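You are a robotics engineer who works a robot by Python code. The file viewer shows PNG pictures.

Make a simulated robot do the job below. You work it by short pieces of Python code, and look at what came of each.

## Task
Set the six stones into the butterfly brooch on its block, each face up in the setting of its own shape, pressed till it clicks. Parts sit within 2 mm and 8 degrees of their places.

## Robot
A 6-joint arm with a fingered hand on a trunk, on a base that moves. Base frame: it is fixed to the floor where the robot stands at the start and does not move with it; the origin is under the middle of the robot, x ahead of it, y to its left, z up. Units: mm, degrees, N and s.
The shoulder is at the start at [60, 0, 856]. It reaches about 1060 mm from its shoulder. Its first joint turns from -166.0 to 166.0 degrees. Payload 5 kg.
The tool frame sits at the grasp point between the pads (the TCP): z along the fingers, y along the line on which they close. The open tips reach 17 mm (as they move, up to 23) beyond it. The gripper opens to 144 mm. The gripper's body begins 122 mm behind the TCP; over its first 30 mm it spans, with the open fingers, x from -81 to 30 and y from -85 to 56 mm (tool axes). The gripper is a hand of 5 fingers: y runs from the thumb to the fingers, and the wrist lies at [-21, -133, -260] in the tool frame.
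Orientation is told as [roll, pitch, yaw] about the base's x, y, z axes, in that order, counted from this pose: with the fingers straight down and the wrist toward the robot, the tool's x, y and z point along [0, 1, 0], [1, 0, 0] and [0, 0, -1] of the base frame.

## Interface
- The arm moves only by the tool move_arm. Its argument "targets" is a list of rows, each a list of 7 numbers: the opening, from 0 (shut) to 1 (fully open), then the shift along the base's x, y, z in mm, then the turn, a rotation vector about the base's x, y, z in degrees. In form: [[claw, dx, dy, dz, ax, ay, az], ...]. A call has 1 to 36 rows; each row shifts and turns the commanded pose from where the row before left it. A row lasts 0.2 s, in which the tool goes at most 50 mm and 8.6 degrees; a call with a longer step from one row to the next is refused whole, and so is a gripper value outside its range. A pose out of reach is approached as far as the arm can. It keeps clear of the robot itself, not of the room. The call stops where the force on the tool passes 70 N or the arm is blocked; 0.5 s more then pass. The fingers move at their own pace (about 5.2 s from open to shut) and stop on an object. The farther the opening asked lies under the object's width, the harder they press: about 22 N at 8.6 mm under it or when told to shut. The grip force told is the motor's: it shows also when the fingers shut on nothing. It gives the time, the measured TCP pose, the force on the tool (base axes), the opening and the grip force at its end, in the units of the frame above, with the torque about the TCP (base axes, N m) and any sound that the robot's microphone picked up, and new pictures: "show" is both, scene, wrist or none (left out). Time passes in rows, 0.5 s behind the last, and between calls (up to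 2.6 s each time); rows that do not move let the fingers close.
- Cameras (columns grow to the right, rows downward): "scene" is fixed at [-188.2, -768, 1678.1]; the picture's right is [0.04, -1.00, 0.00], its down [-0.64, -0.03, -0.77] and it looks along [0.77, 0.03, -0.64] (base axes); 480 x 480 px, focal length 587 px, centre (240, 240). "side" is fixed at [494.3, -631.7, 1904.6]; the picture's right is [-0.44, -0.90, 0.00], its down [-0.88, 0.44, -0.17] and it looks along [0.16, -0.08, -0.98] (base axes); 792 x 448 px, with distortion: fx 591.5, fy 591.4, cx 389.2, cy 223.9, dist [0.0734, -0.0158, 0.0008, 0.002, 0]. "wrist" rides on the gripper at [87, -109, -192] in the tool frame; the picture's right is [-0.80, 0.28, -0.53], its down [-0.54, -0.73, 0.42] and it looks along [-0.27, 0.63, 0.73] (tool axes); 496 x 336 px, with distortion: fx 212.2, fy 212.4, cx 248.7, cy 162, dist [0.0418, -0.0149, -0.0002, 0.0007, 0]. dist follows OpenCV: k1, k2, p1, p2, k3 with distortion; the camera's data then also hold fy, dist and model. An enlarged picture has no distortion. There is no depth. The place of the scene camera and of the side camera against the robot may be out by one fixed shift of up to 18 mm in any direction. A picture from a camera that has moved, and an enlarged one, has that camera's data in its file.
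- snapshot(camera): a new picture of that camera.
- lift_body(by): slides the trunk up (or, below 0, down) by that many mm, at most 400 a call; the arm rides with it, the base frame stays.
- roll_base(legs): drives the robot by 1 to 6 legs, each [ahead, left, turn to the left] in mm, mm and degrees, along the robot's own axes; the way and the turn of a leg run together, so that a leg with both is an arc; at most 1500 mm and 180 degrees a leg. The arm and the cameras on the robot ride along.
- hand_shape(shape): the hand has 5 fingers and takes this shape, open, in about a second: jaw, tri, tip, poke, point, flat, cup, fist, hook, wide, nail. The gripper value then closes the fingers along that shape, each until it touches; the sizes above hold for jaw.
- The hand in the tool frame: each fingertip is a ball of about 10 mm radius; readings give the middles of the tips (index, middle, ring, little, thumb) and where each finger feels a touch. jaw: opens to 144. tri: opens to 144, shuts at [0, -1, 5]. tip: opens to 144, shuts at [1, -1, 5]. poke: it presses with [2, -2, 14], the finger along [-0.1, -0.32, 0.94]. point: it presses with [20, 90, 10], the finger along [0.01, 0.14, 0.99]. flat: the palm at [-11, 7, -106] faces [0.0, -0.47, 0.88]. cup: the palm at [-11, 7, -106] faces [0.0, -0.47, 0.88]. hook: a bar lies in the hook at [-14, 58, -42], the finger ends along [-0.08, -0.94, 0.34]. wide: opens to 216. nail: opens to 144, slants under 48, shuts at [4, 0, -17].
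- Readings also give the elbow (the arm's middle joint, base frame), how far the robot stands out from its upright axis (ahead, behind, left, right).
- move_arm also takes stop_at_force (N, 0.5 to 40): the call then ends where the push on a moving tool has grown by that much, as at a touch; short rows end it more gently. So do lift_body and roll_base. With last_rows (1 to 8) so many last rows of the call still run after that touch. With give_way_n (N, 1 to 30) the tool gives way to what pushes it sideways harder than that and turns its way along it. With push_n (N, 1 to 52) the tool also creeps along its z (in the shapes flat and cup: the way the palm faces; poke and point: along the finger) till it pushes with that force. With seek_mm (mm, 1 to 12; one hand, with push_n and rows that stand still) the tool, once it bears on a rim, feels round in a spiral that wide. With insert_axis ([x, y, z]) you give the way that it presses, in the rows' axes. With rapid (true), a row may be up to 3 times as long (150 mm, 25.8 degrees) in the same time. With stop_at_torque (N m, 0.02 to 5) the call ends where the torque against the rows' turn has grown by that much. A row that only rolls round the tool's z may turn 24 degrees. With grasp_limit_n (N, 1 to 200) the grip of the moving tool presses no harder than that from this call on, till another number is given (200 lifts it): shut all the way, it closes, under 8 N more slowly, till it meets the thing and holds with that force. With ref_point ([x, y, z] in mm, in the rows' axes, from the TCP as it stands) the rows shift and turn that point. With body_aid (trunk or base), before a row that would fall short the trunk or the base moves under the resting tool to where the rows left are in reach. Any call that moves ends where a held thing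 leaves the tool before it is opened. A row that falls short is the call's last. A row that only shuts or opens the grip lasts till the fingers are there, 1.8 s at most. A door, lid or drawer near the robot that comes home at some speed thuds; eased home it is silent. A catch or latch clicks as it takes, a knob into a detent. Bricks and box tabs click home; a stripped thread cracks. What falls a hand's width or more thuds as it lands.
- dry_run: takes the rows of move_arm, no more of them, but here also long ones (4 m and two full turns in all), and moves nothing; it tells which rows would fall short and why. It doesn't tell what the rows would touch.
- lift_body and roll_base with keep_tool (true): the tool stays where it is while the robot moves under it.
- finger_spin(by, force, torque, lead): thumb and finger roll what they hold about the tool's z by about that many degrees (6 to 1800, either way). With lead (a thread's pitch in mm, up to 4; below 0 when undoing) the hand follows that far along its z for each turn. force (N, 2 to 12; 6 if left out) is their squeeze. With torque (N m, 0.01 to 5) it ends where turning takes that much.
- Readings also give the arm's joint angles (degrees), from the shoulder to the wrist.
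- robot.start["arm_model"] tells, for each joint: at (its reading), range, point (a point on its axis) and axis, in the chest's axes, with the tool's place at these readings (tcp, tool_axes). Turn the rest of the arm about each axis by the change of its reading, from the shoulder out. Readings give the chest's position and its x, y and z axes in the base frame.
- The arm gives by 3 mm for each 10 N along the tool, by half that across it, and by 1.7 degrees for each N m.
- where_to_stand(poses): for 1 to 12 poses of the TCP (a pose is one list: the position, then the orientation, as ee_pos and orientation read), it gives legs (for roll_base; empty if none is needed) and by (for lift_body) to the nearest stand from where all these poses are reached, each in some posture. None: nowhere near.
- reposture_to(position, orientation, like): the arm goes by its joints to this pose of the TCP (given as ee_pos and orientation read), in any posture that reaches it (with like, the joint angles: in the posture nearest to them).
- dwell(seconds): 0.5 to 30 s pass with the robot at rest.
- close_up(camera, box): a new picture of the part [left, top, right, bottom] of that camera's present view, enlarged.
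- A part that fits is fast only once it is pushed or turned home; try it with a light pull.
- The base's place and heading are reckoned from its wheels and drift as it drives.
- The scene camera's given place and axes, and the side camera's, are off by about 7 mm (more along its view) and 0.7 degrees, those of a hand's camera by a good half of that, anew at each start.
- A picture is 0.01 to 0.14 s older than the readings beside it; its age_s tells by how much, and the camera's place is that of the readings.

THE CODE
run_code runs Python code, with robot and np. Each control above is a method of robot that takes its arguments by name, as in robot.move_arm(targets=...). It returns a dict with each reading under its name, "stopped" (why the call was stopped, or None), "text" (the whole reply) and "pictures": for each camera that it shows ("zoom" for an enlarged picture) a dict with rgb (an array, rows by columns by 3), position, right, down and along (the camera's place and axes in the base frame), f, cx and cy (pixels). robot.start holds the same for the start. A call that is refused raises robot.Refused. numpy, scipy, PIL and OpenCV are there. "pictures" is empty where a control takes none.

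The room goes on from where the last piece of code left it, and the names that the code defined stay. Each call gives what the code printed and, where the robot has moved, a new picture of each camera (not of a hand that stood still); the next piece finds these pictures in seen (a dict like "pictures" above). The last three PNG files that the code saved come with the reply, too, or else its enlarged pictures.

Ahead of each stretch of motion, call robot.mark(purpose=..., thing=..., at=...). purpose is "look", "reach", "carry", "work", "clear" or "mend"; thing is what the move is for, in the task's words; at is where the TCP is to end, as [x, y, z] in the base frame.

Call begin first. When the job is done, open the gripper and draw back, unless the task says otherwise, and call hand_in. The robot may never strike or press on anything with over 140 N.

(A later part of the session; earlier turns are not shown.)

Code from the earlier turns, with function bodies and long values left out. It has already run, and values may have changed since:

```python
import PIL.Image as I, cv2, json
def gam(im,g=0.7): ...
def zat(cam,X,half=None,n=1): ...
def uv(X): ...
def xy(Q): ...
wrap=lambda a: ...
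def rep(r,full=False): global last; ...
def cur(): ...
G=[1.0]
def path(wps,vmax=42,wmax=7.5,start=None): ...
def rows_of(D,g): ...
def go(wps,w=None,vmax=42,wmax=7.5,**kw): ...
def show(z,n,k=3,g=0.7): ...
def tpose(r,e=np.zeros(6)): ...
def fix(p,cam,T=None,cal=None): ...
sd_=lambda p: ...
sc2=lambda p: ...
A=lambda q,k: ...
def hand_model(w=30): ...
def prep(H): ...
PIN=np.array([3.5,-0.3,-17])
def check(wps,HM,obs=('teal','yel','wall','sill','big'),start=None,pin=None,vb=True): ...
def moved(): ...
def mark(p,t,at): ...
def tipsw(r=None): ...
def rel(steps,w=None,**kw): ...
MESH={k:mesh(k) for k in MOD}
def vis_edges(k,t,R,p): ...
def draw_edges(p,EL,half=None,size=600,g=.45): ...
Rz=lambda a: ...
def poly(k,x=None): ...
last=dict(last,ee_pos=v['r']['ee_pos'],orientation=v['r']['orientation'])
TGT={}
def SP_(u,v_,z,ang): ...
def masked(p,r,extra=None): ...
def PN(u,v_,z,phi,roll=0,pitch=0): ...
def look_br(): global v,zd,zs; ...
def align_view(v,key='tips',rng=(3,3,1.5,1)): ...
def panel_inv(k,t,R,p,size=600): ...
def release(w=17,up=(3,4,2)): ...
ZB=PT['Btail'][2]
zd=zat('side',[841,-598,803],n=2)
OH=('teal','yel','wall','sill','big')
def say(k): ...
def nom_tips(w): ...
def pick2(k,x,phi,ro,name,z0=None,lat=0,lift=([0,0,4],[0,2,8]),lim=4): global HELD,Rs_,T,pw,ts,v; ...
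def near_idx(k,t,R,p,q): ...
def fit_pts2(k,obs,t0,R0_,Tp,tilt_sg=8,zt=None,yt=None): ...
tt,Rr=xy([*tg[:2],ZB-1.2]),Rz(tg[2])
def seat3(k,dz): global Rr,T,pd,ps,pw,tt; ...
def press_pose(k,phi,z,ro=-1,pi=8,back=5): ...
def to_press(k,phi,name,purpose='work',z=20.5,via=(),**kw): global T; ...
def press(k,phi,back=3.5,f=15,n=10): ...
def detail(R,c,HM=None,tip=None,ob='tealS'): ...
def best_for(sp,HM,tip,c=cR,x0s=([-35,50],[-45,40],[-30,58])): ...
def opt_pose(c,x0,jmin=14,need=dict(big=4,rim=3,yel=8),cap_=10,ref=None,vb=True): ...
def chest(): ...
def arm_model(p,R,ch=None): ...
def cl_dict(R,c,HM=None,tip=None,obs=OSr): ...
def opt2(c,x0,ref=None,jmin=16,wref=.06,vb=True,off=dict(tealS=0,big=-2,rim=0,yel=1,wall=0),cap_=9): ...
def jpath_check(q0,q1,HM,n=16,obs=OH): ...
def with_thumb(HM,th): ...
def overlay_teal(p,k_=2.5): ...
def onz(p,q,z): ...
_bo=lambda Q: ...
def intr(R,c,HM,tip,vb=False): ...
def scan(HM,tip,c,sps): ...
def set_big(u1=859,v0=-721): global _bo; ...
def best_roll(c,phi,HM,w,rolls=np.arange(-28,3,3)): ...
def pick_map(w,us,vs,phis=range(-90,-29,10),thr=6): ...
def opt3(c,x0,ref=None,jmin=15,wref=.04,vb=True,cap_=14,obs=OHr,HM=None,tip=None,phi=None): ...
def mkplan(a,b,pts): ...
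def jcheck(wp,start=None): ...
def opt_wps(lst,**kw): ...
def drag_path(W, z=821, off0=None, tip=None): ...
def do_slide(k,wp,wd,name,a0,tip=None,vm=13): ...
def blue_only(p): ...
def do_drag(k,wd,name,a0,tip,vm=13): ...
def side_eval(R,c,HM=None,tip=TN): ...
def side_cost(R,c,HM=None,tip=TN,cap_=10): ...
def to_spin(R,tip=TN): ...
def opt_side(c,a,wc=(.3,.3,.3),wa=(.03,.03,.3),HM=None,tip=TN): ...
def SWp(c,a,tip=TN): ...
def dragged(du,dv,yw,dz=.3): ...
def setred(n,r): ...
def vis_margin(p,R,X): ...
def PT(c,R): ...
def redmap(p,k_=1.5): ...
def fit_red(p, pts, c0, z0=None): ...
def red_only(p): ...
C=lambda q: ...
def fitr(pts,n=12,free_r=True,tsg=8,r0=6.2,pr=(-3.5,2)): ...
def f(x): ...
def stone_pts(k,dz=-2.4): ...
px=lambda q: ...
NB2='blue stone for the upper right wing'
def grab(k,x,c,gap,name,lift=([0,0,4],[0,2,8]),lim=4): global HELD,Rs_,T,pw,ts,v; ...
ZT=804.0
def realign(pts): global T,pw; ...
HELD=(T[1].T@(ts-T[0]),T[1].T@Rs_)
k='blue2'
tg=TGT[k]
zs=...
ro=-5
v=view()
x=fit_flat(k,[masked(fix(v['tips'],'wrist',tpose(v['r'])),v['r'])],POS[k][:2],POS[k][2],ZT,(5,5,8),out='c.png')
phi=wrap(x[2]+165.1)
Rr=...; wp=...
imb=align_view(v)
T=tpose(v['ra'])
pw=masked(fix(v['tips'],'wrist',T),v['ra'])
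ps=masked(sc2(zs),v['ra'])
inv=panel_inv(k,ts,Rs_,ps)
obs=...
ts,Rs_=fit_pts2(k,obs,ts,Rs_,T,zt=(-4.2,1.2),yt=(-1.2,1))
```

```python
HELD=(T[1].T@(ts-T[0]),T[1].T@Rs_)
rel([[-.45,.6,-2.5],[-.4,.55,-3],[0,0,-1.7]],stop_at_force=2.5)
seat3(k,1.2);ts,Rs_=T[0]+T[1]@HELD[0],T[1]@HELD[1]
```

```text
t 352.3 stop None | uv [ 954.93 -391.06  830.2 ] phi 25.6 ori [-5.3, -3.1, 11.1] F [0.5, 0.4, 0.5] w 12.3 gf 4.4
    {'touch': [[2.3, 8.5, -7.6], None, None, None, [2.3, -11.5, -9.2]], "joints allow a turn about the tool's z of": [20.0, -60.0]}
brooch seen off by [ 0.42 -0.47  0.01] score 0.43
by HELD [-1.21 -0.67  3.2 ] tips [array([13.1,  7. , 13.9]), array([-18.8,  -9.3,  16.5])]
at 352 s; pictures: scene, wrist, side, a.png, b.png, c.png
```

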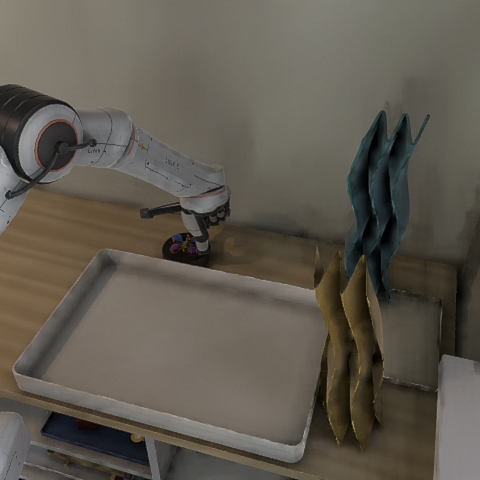

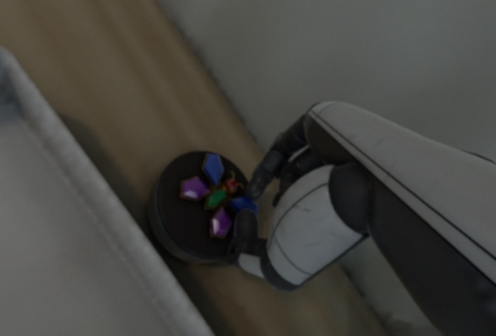

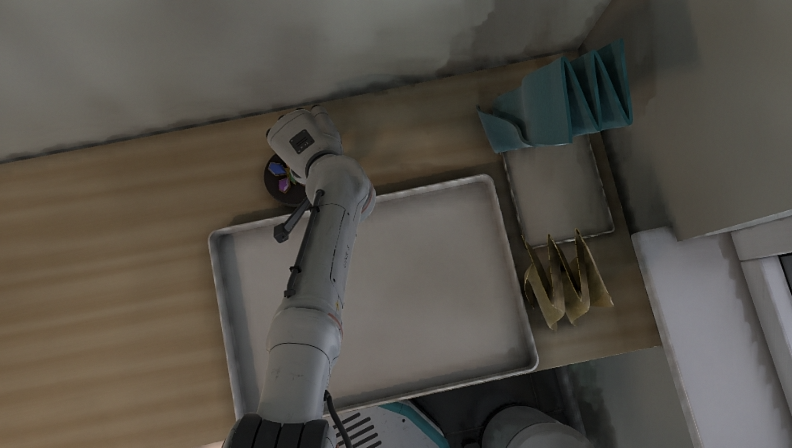

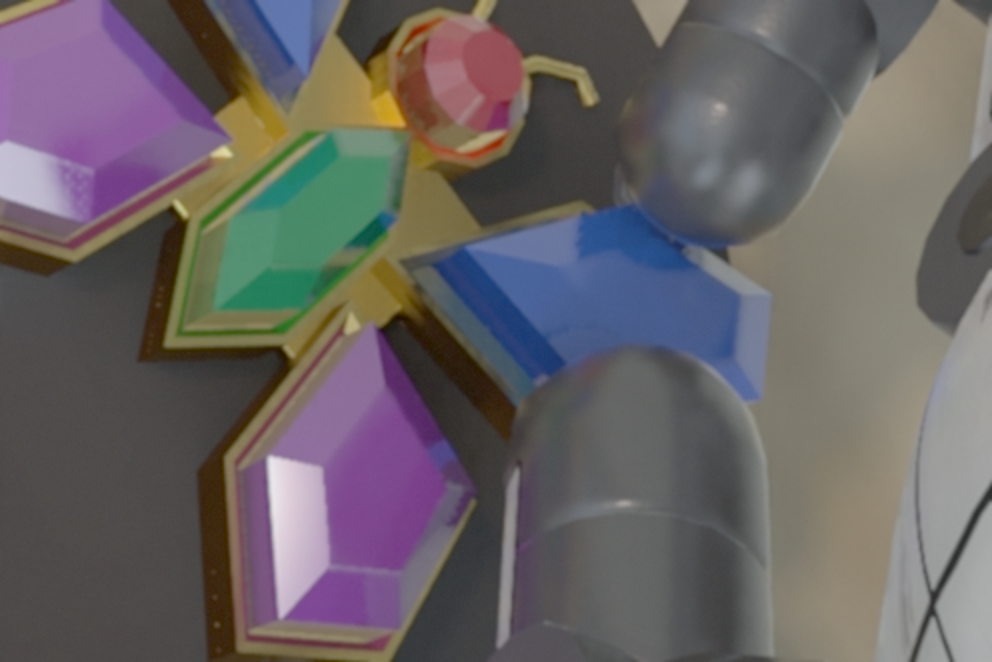

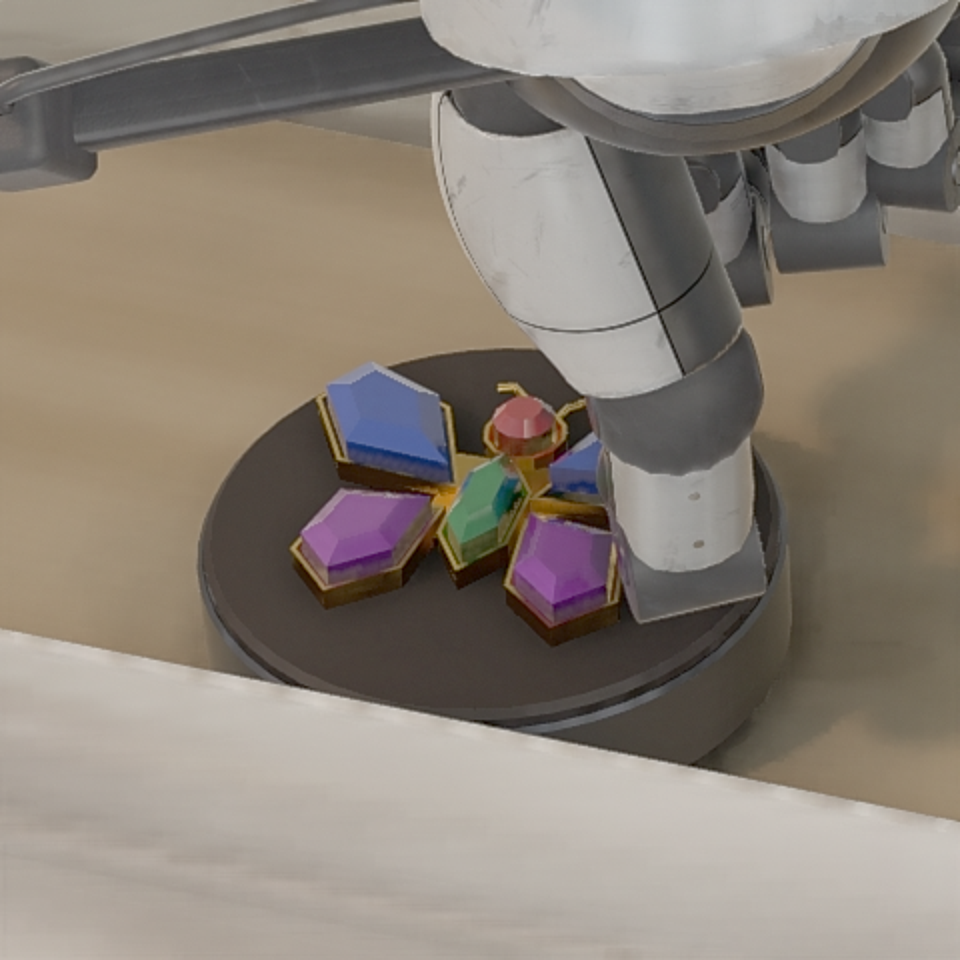

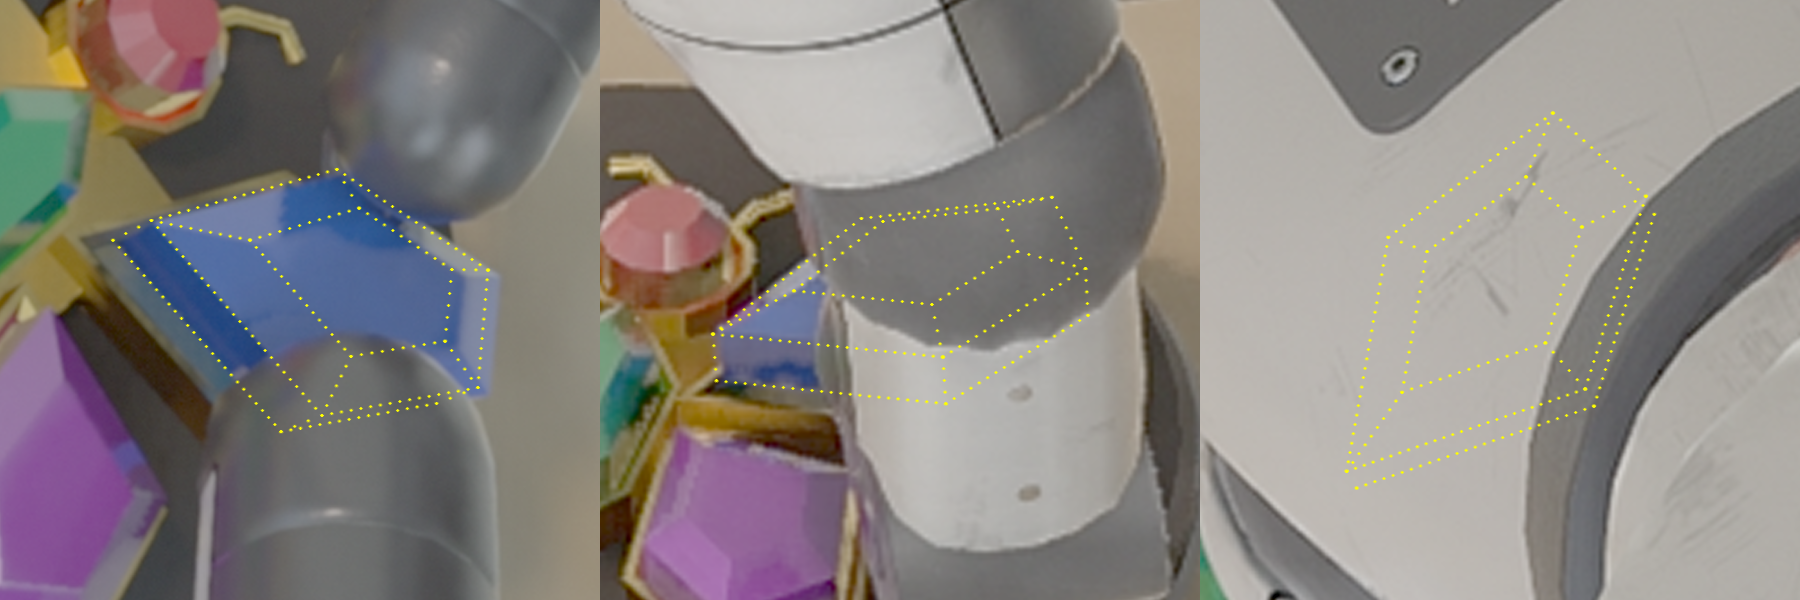

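```python
inv=panel_inv(k,tt,Rr,ps)
zz=zat('scene',[841,-598,803],n=8);I.fromarray(gam(zz['rgb'],.5)[205:275,255:325]).resize((980,980),I.BICUBIC).save('a.png')
obs=[(pw,i,A(q,2),1) for i,q in((0,(435,267)),(5,(468,249)),(9,(632,205)),(8,(770,293)),(7,(761,399)),(13,(740,293)),(12,(735,357)),(10,(556,266)))]+[(ps,i,inv(q),.5) for i,q in((5,(722,334)),(0,(723,383)))]
ts,Rs_=fit_pts2(k,obs,tt,Rr,T,tilt_sg=3);say(k)
d=ts-pw['position'];print('ray',uv(d/-d[2]));d=ts-ps['position'];print('ray',uv(d/-d[2]));print((inv((722,334))-[255,205]+.5)*14)
```

```text
res [-0.2  0.7 -0.2  0.3  1.   0.   0.4  0.6  0.6 -0.6 -1.2 -0.  -1.6 -0.4 -0.2  0.2 -0.8 -0.3  1.3 -1.3 -0.6 -0.1 -0.1  0.   0. ]
stone [-0.01 -1.01  1.81] yaw err -0.6 up [-0.    0.03  1.  ] in tool [ 4.83 -0.61 -3.02] 
corner heights [1.3  1.96 2.27 2.11 1.59] tips [array([ 964.44, -378.12,   13.92]), array([ 932.58, -394.46,   16.54])]
ray [ 0.84 -0.24 -1.  ]
ray [ 1.12  0.46 -1.  ]
[292.99 407.52]
at 352 s; pictures: a.png
```

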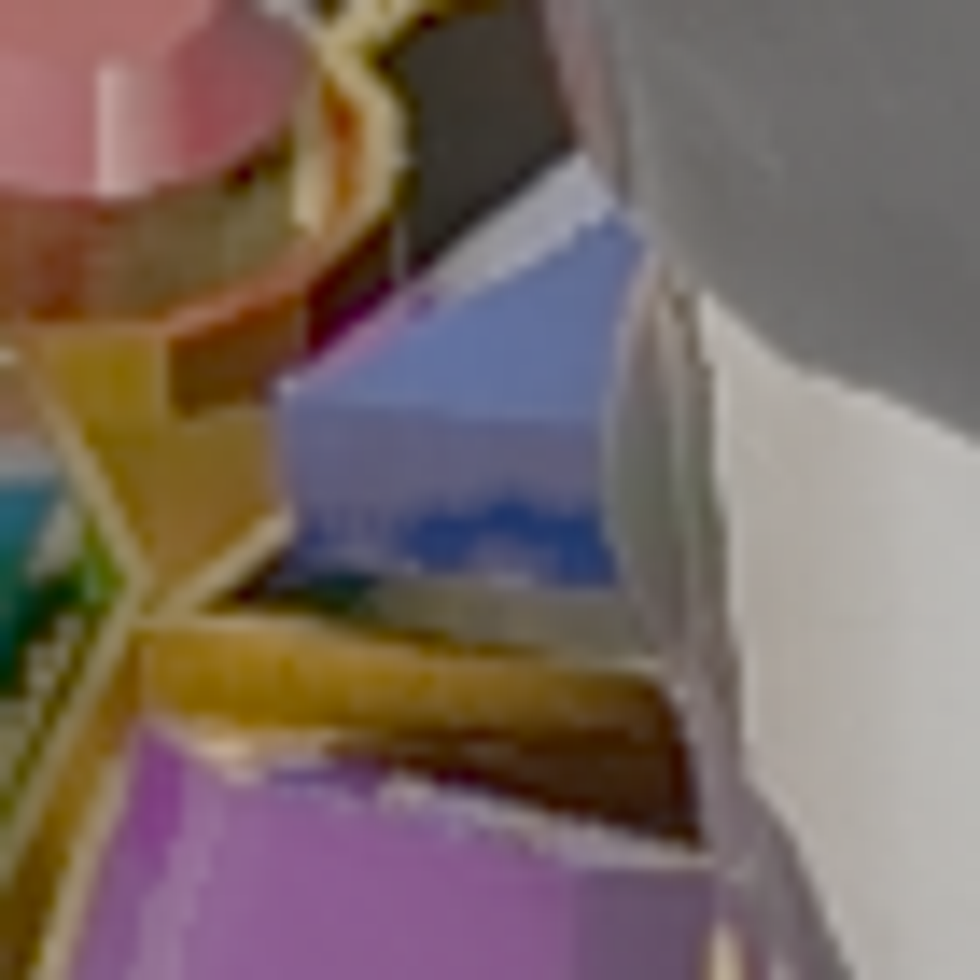

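```python
rel([[.15,.9,-.7],[0,0,-.9],[0,0,-.8]],stop_at_force=2)
seat3(k,-.6)
```

```text
t 353.2 stop None | uv [ 955.3  -389.31  828.5 ] phi 25.6 ori [-5.3, -3.1, 11.1] F [-1.5, 0.0, -0.2] w 12.3 gf 3.6
    {'touch': [[3.7, 9.3, -8.8], None, None, None, [2.9, -12.6, -9.6]], "joints allow a turn about the tool's z of": [20.0, -60.0]}
brooch seen off by [ 0.07  0.3  -0.2 ] score 0.43
by HELD [-0.05 -0.3   0.82] tips [array([14.2,  7.5, 11.5]), array([-17.6,  -9. ,  14.2])]
at 353 s; pictures: scene, wrist, side, a.png, b.png, c.png
```

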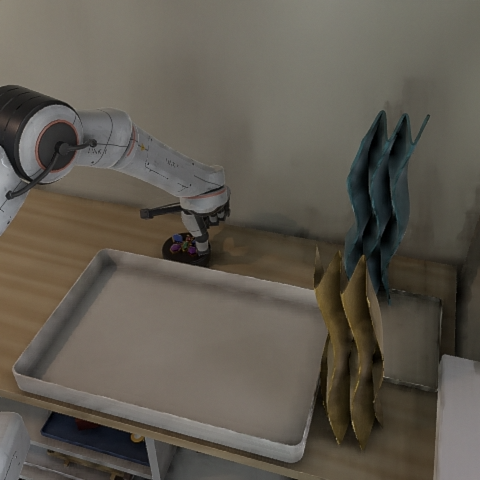

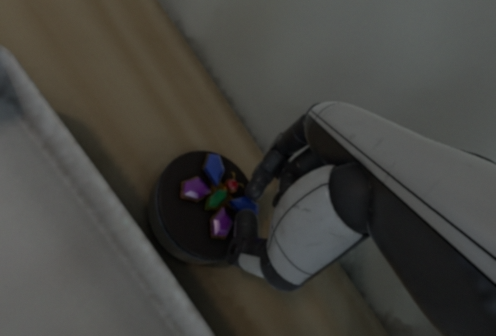

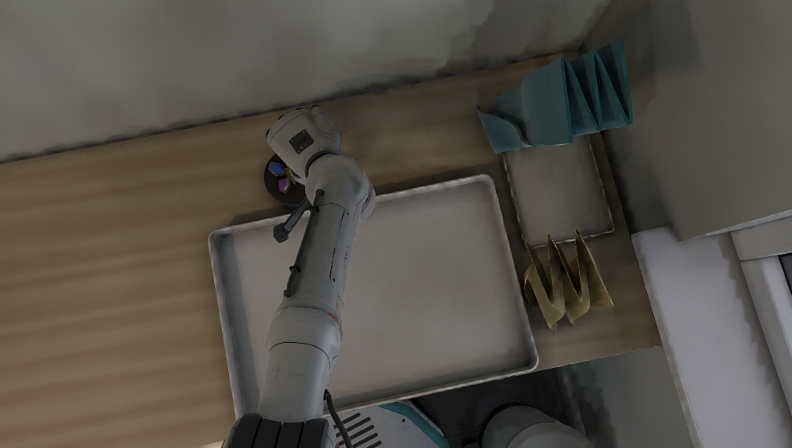

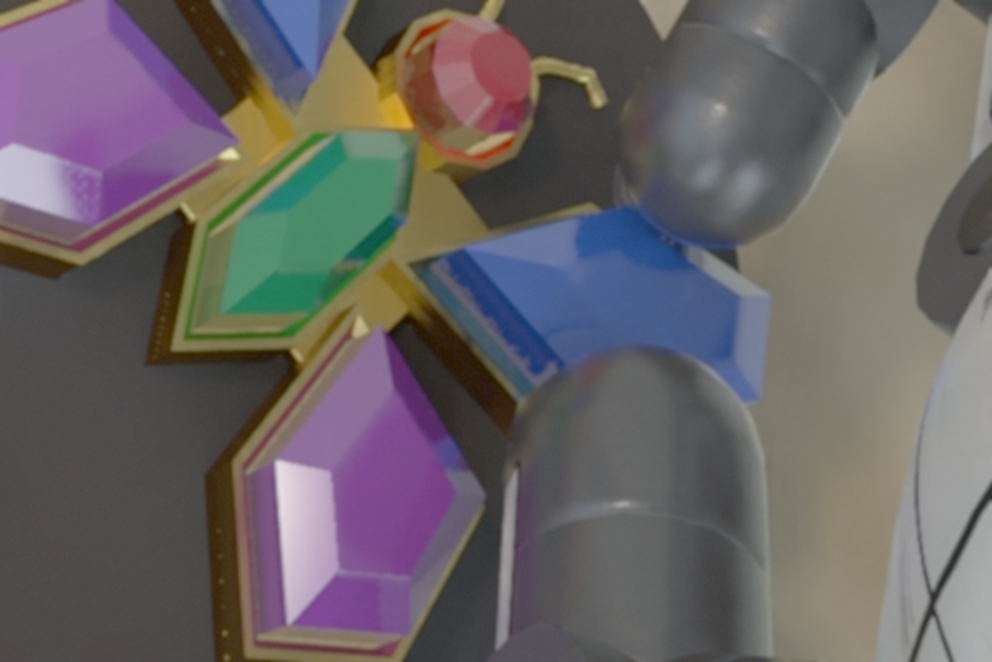

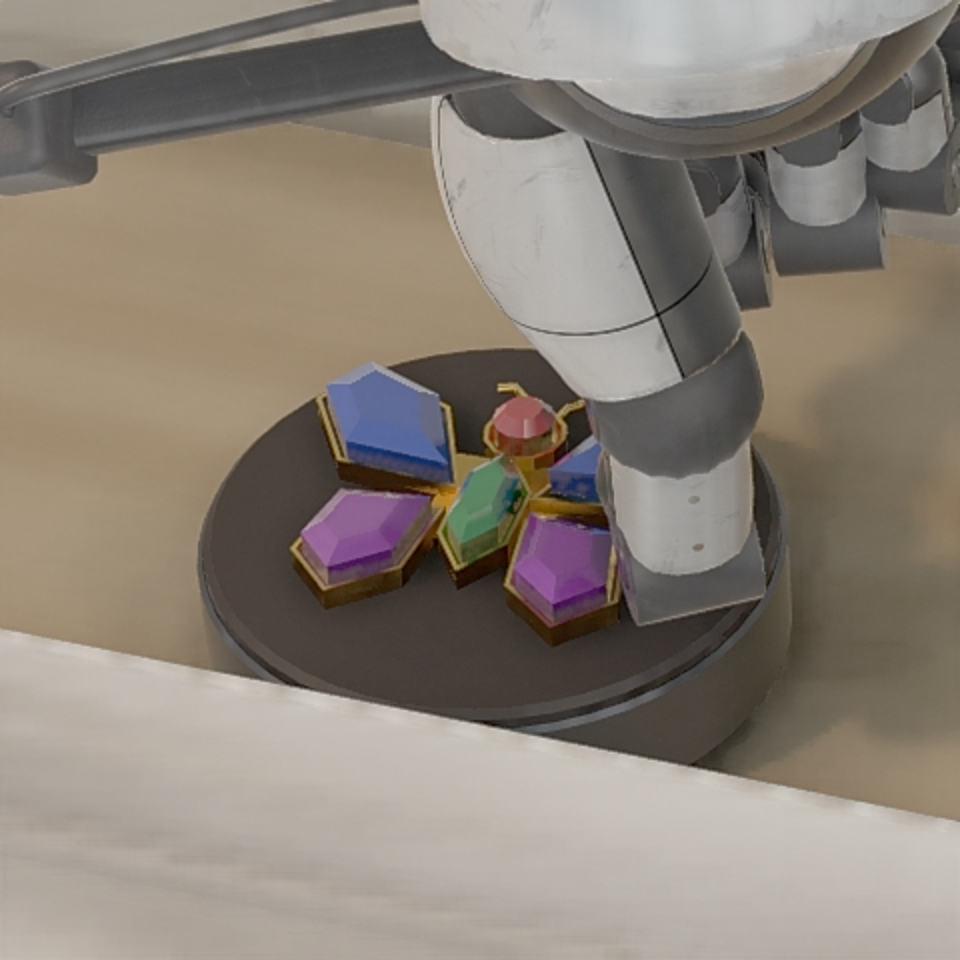

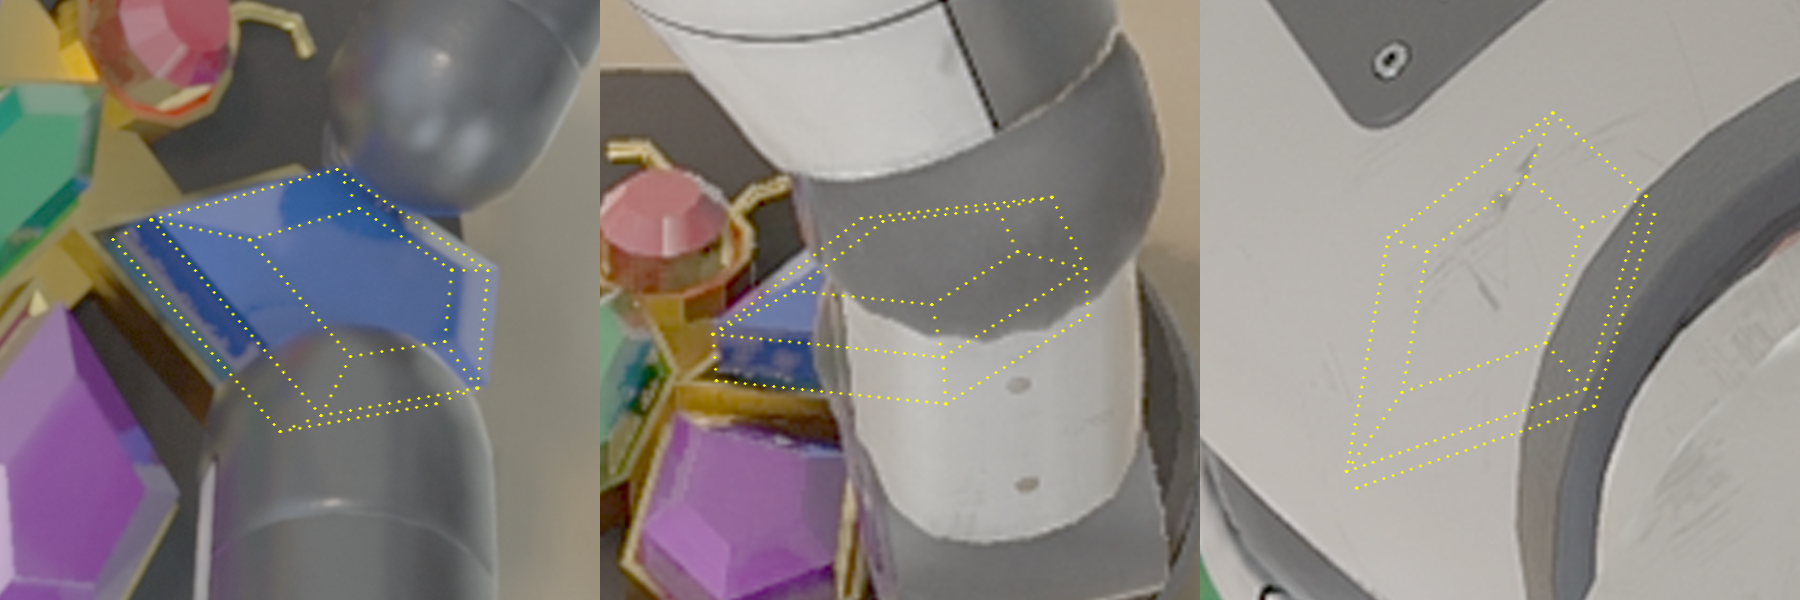

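```python
rel([[-.1,.4,-.5],[0,0,-.5]],stop_at_force=2)
mark('clear',NB2,cur()[0]+[0,0,8]);release(w=18,up=(3,3,2));seat3(k,-1.2)
for ph in(30,38,45):
    J=jcheck([press_pose(k,ph,21.5,back=.5)],start=T)
```

```text
t 354.5 stop stopped in row 2: the force on the tool changed by as much as was asked; the commanded pose now lies on the row's line, as far along as the tool got | uv [ 955.08 -388.85  828.1 ] phi 25.5 ori [-5.1, -3.0, 11.0] F [0.1, -0.5, 1.2] w 12.4 gf 4.0
    {'touch': [[1.7, 8.4, -8.3], None, None, None, [3.4, -11.5, -9.4]], "joints allow a turn about the tool's z of": [20.0, -60.0], 'stopped in row 2': "the force on the tool changed by as much as was asked; the commanded pose now lies on the row's line, as far along as the tool got"}
t 356.2 stop None | uv [ 955.   -387.74  835.7 ] phi 25.5 ori [-5.3, -3.2, 11.0] F [-0.2, 0.5, -0.6] w 19.1 gf 0.1
    {"joints allow a turn about the tool's z of": [20.0, -60.0]}
[[4.0, 19.9, -16.4], [-12.5, -4.9, -67.1], [-36.5, -9.2, -80.3], [-51.8, -11.0, -89.5], [3.3, -21.0, -18.0]]
brooch seen off by [ 0.18  0.58 -0.21] score 0.45
by HELD [-0.7   1.01  7.51] tips [array([18.1,  9.6, 20.6]), array([-18.5,  -8.7,  20.1])]
min |j5| 29 j4 -135.0 -109.0 j6 88.0 122.0 max step [ 0.  2.  5. 10.  6. 12.] end [  31.   57.   68. -135.  -45.  122.]
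min |j5| 29 j4 -132.0 -109.0 j6 88.0 116.0 max step [0. 2. 4. 6. 5. 7.] end [  32.   59.   63. -132.  -52.  116.]
min |j5| 29 j4 -131.0 -109.0 j6 88.0 112.0 max step [0. 2. 4. 5. 5. 5.] end [  32.   62.   59. -131.  -58.  112.]
at 356 s; pictures: scene, wrist, side, a.png, b.png, c.png
```

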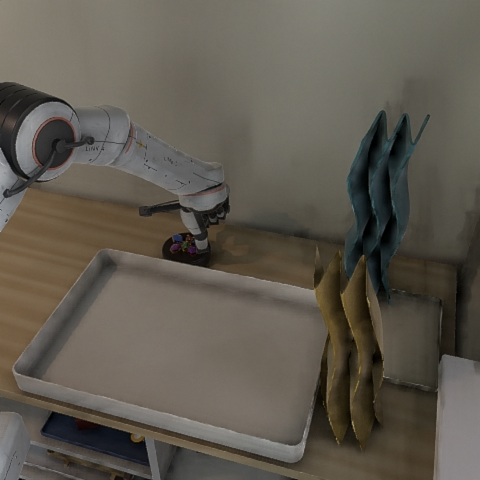

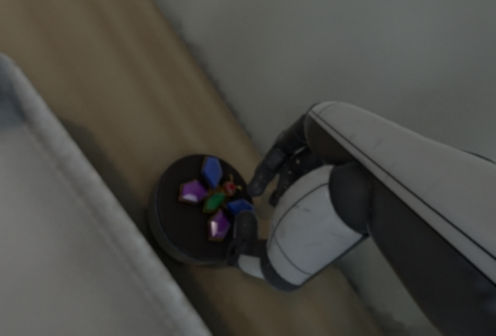

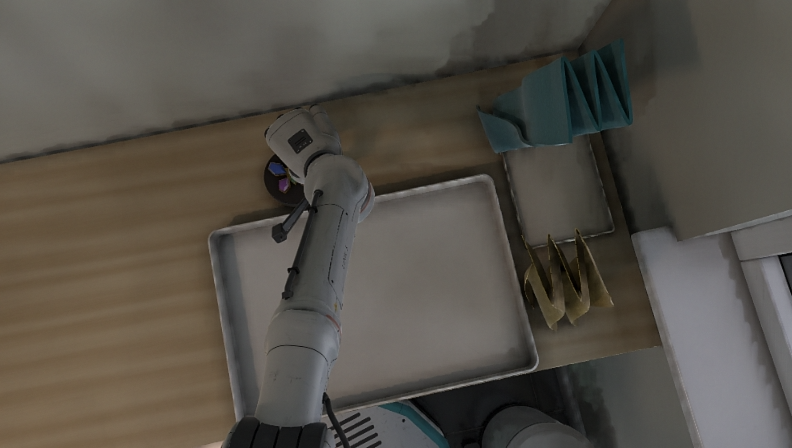

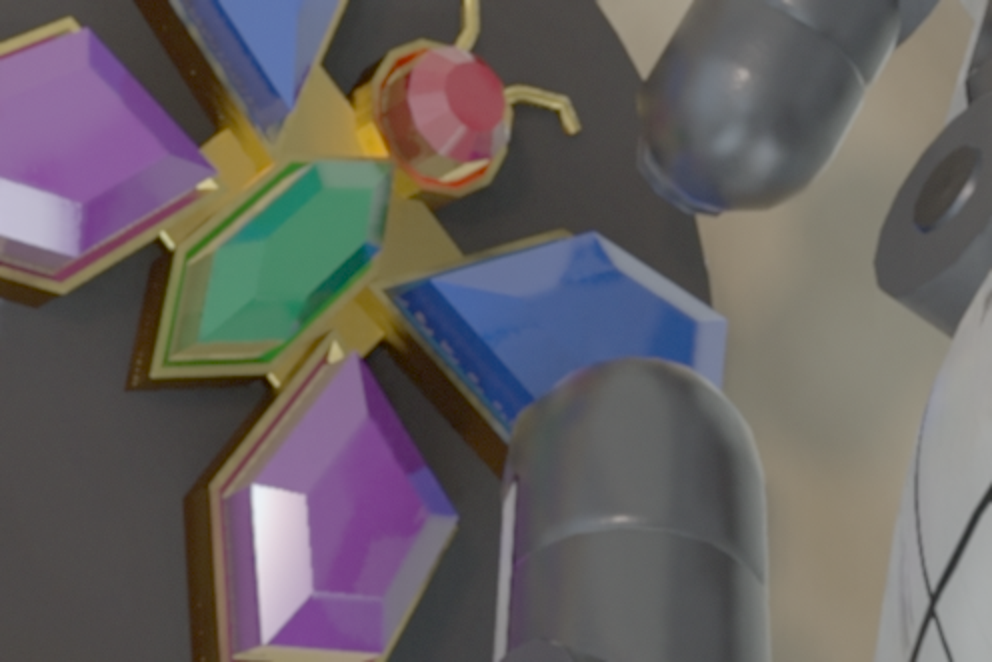

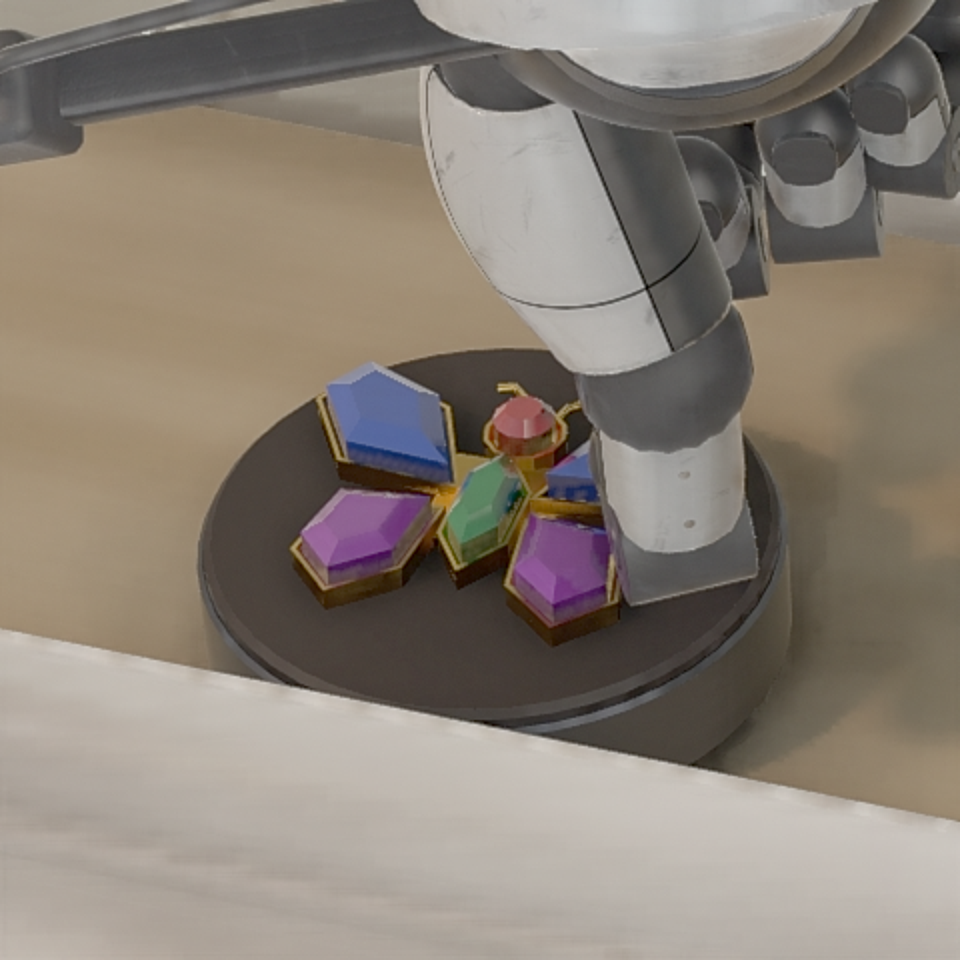

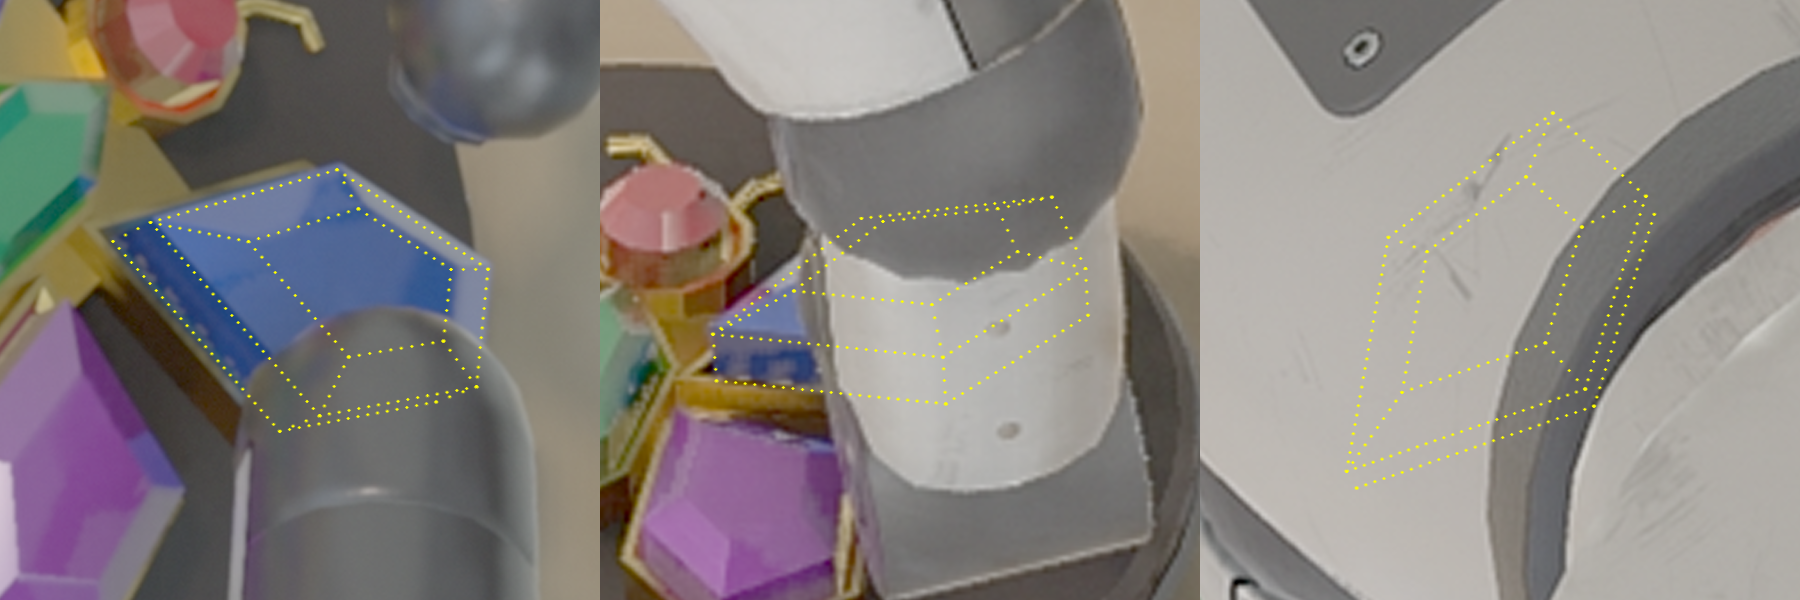

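```python
to_press(k,35,NB2,z=22,back=-.5);seat3(k,-1.2)
t_=tipsw(v['ra'])[0]-[*tg[:2],ZB]
if np.hypot(*t_[:2])<4 and t_[2]>18:
    press(k,35,back=-.7,n=11);print('contact',uv(T[0]+T[1]@np.array(last['touch'][0]))-[*tg[:2],ZB] if last.get('touch') and last['touch'][0] else None)
```

```text
t 358.3 stop None | uv [ 945.22 -395.43  839.9 ] phi 34.8 ori [-1.1, 7.7, 20.3] F [0.4, -0.4, 0.3] w 0.0 gf 3.1
    {"joints allow a turn about the tool's z of": [30.0, -30.0]}
[[5.9, 5.6, -16.5], [-11.4, -4.1, -74.9], [-34.9, -9.2, -86.2], [-51.3, -10.1, -93.7], [3.0, -11.1, -18.3]]
brooch seen off by [-1.11  1.1  -0.22] score 0.36
by HELD [-8.02 -6.99 11.97] tips [array([-1.3, -1.5, 22.9]), array([-13. , -13.2,  27. ])]
corr [0.73 1.14]
t 361.8 stop stopped in row 12: the force on the tool changed by as much as was asked; the commanded pose now lies on the row's line, as far along as the tool got | uv [ 949.47 -393.51  832.1 ] phi 34.7 ori [-0.6, 7.5, 20.2] F [-0.7, 0.8, 3.4] w 0.0 gf 3.0
    {'touch': [[9.3, 6.1, -11.8], None, None, None, None], "joints allow a turn about the tool's z of": [30.0, -30.0], 'heard': 'snap', 'stopped in row 12': "the force on the tool changed by as much as was asked; the commanded pose now lies on the row's line, as far along as the tool got"}
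brooch seen off by [-0.98  1.39 -0.01] score 0.36
by HELD [-4.09 -5.96  5.53] tips [array([ 3.3,  0.4, 18.2]), array([ -9.5, -12.9,  21.6])]
contact [ 0.66  2.03 11.71]
at 362 s; pictures: scene, wrist, side, a.png, b.png, c.png
```

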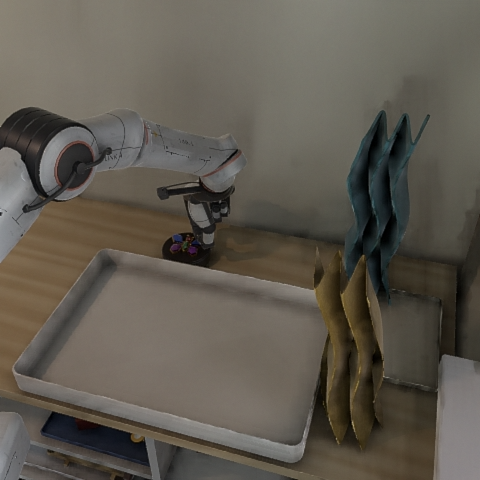

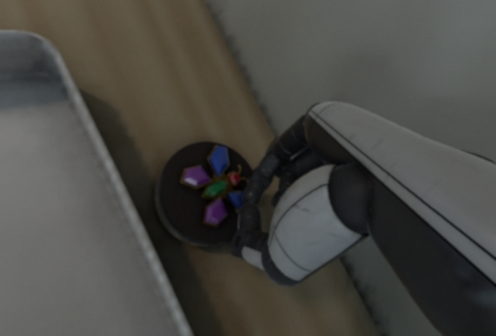

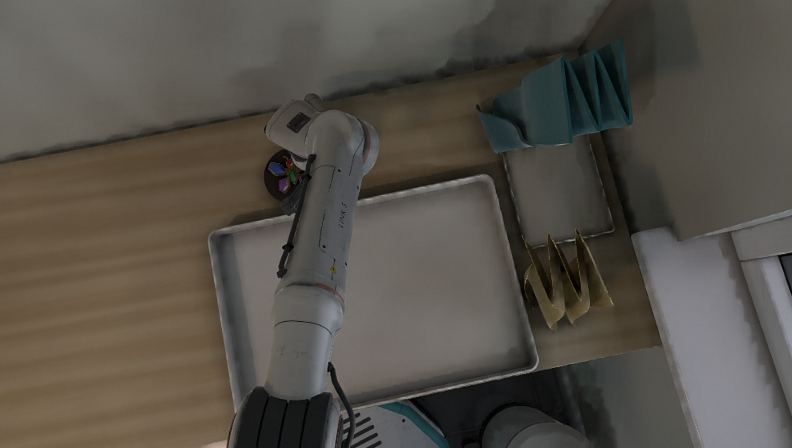

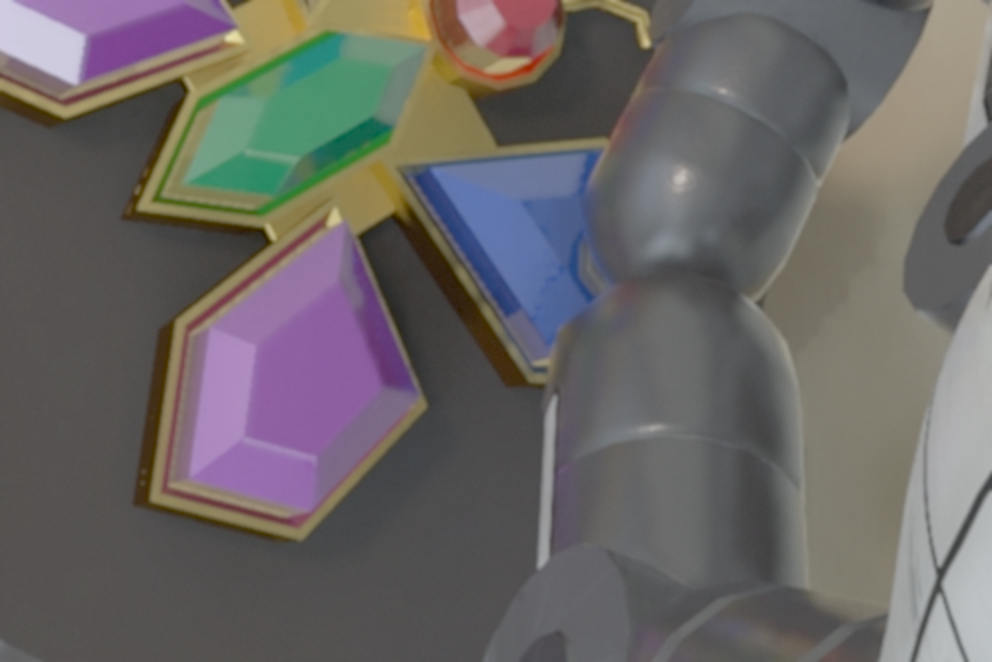

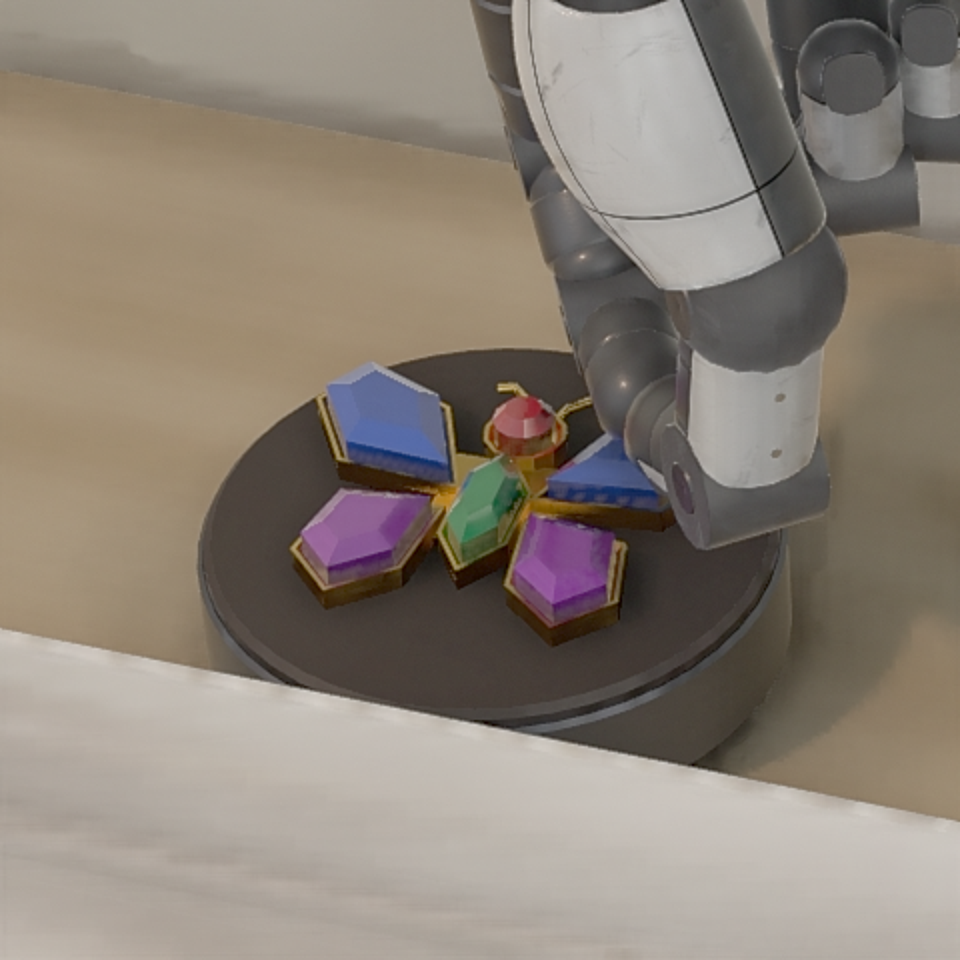

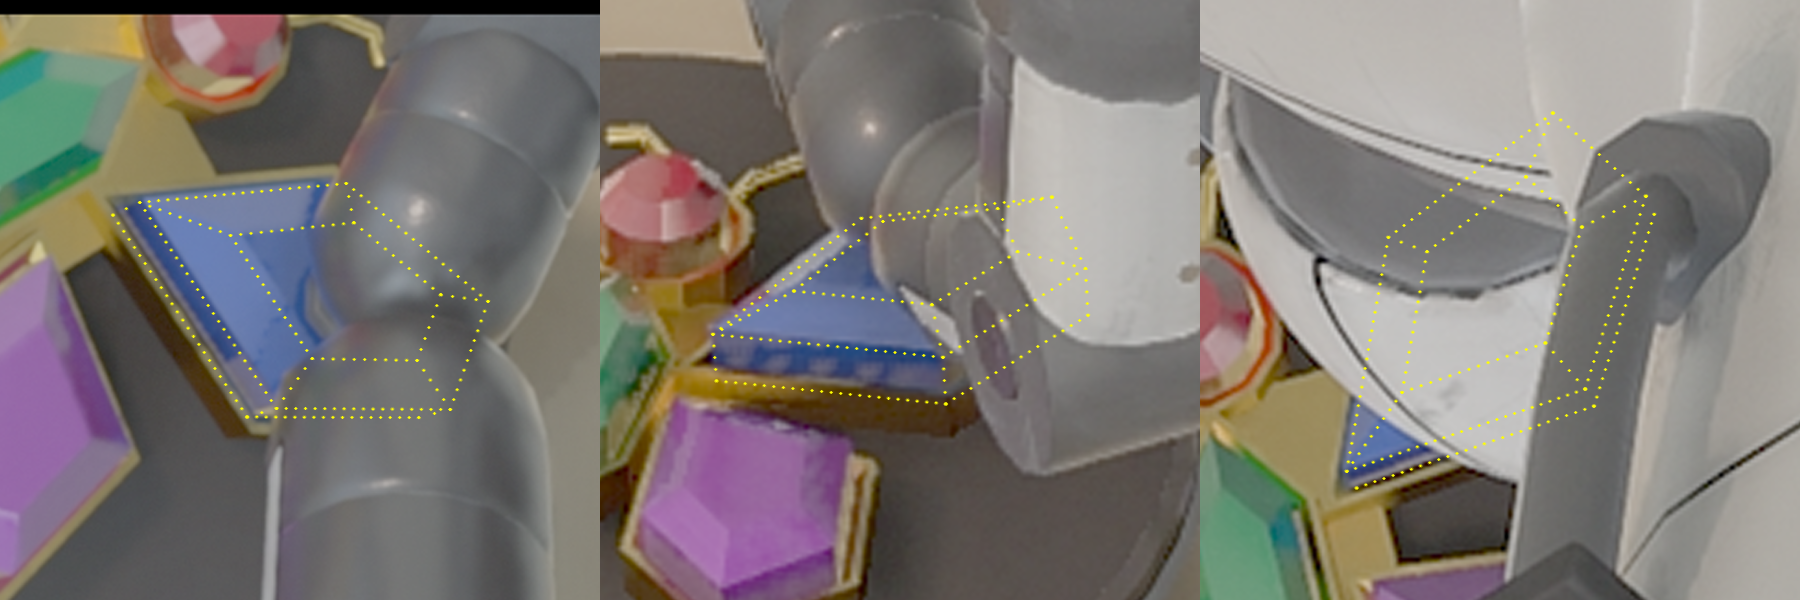

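```python
p,R=cur()
wp=[(p+[0,0,18],R),PN(900,-395,915,37,-1,4),PN(770,-420,965,40,-1,0)]
w_=check(wp[1:],prep(hand_model(60)),obs=OH,pin=PIN,start=wp[0]);J=jcheck(wp);P,Rr,D=path(wp,32);rows=rows_of(D,.6);rows[0][0]=0.
dr=robot.dry_run(targets=rows)['text'];print(len(D),dr)
if dr.startswith('every') and min(a[0] for a in w_.values())>10:
    mark('clear','butterfly brooch',wp[-1][0]);G[0]=.6;rep(robot.move_arm(targets=rows))
    zs=zat('scene',[841,-598,803],n=5);zd=zat('side',[841,-598,803],n=5);ps=sc2(zs);pd=sd_(zd)
    show(zd,'a.png',1.5,.6);show(zs,'b.png',2,.6)
    EL=lambda p:[vis_edges(k_,xy([*TGT[k_][:2],ZB-2.2]),Rz(TGT[k_][2]),p) for k_ in TGT]
    I.fromarray(np.hstack([draw_edges(ps,EL(ps),half=125,size=900),draw_edges(pd,EL(pd),half=145,size=900)])).save('c.png');moved()
```

```text
(40.1, 'big:thumb', array([ 949., -389.,  867.]))
    (55.4, 'wall:rest', array([ 949., -389.,  867.]))
    (94.1, 'yel:arm', array([ 770., -420.,  965.]))
    (164.1, 'teal:arm', array([ 870., -400.,  932.]))
min |j5| 49 j4 -133.0 -114.0 j6 87.0 119.0 max step [1. 4. 5. 3. 1. 5.] end [  44.   27.  105. -114.  -53.   87.]
9 every row is in reach
fingertips at the last pose, as now bent (base frame): [[646.0, -595.0, 965.0], [643.0, -615.0, 1022.0], [649.0, -637.0, 1033.0], [656.0, -653.0, 1042.0], [631.0, -606.0, 966.0]]
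t 364.0 stop None | uv [ 774.21 -423.96  947.7 ] phi 39.8 ori [-1.2, 0.3, 25.3] F [-0.5, -0.4, -0.3] w 86.8 gf 0.0
    {"joints allow a turn about the tool's z of": [50.0, -160.0]}
sculpture shift px [[0.0, -0.0], [0.0, 0.0], [0.0, 0.0]]
at 364 s; pictures: scene, wrist, side, a.png, b.png, c.png
```

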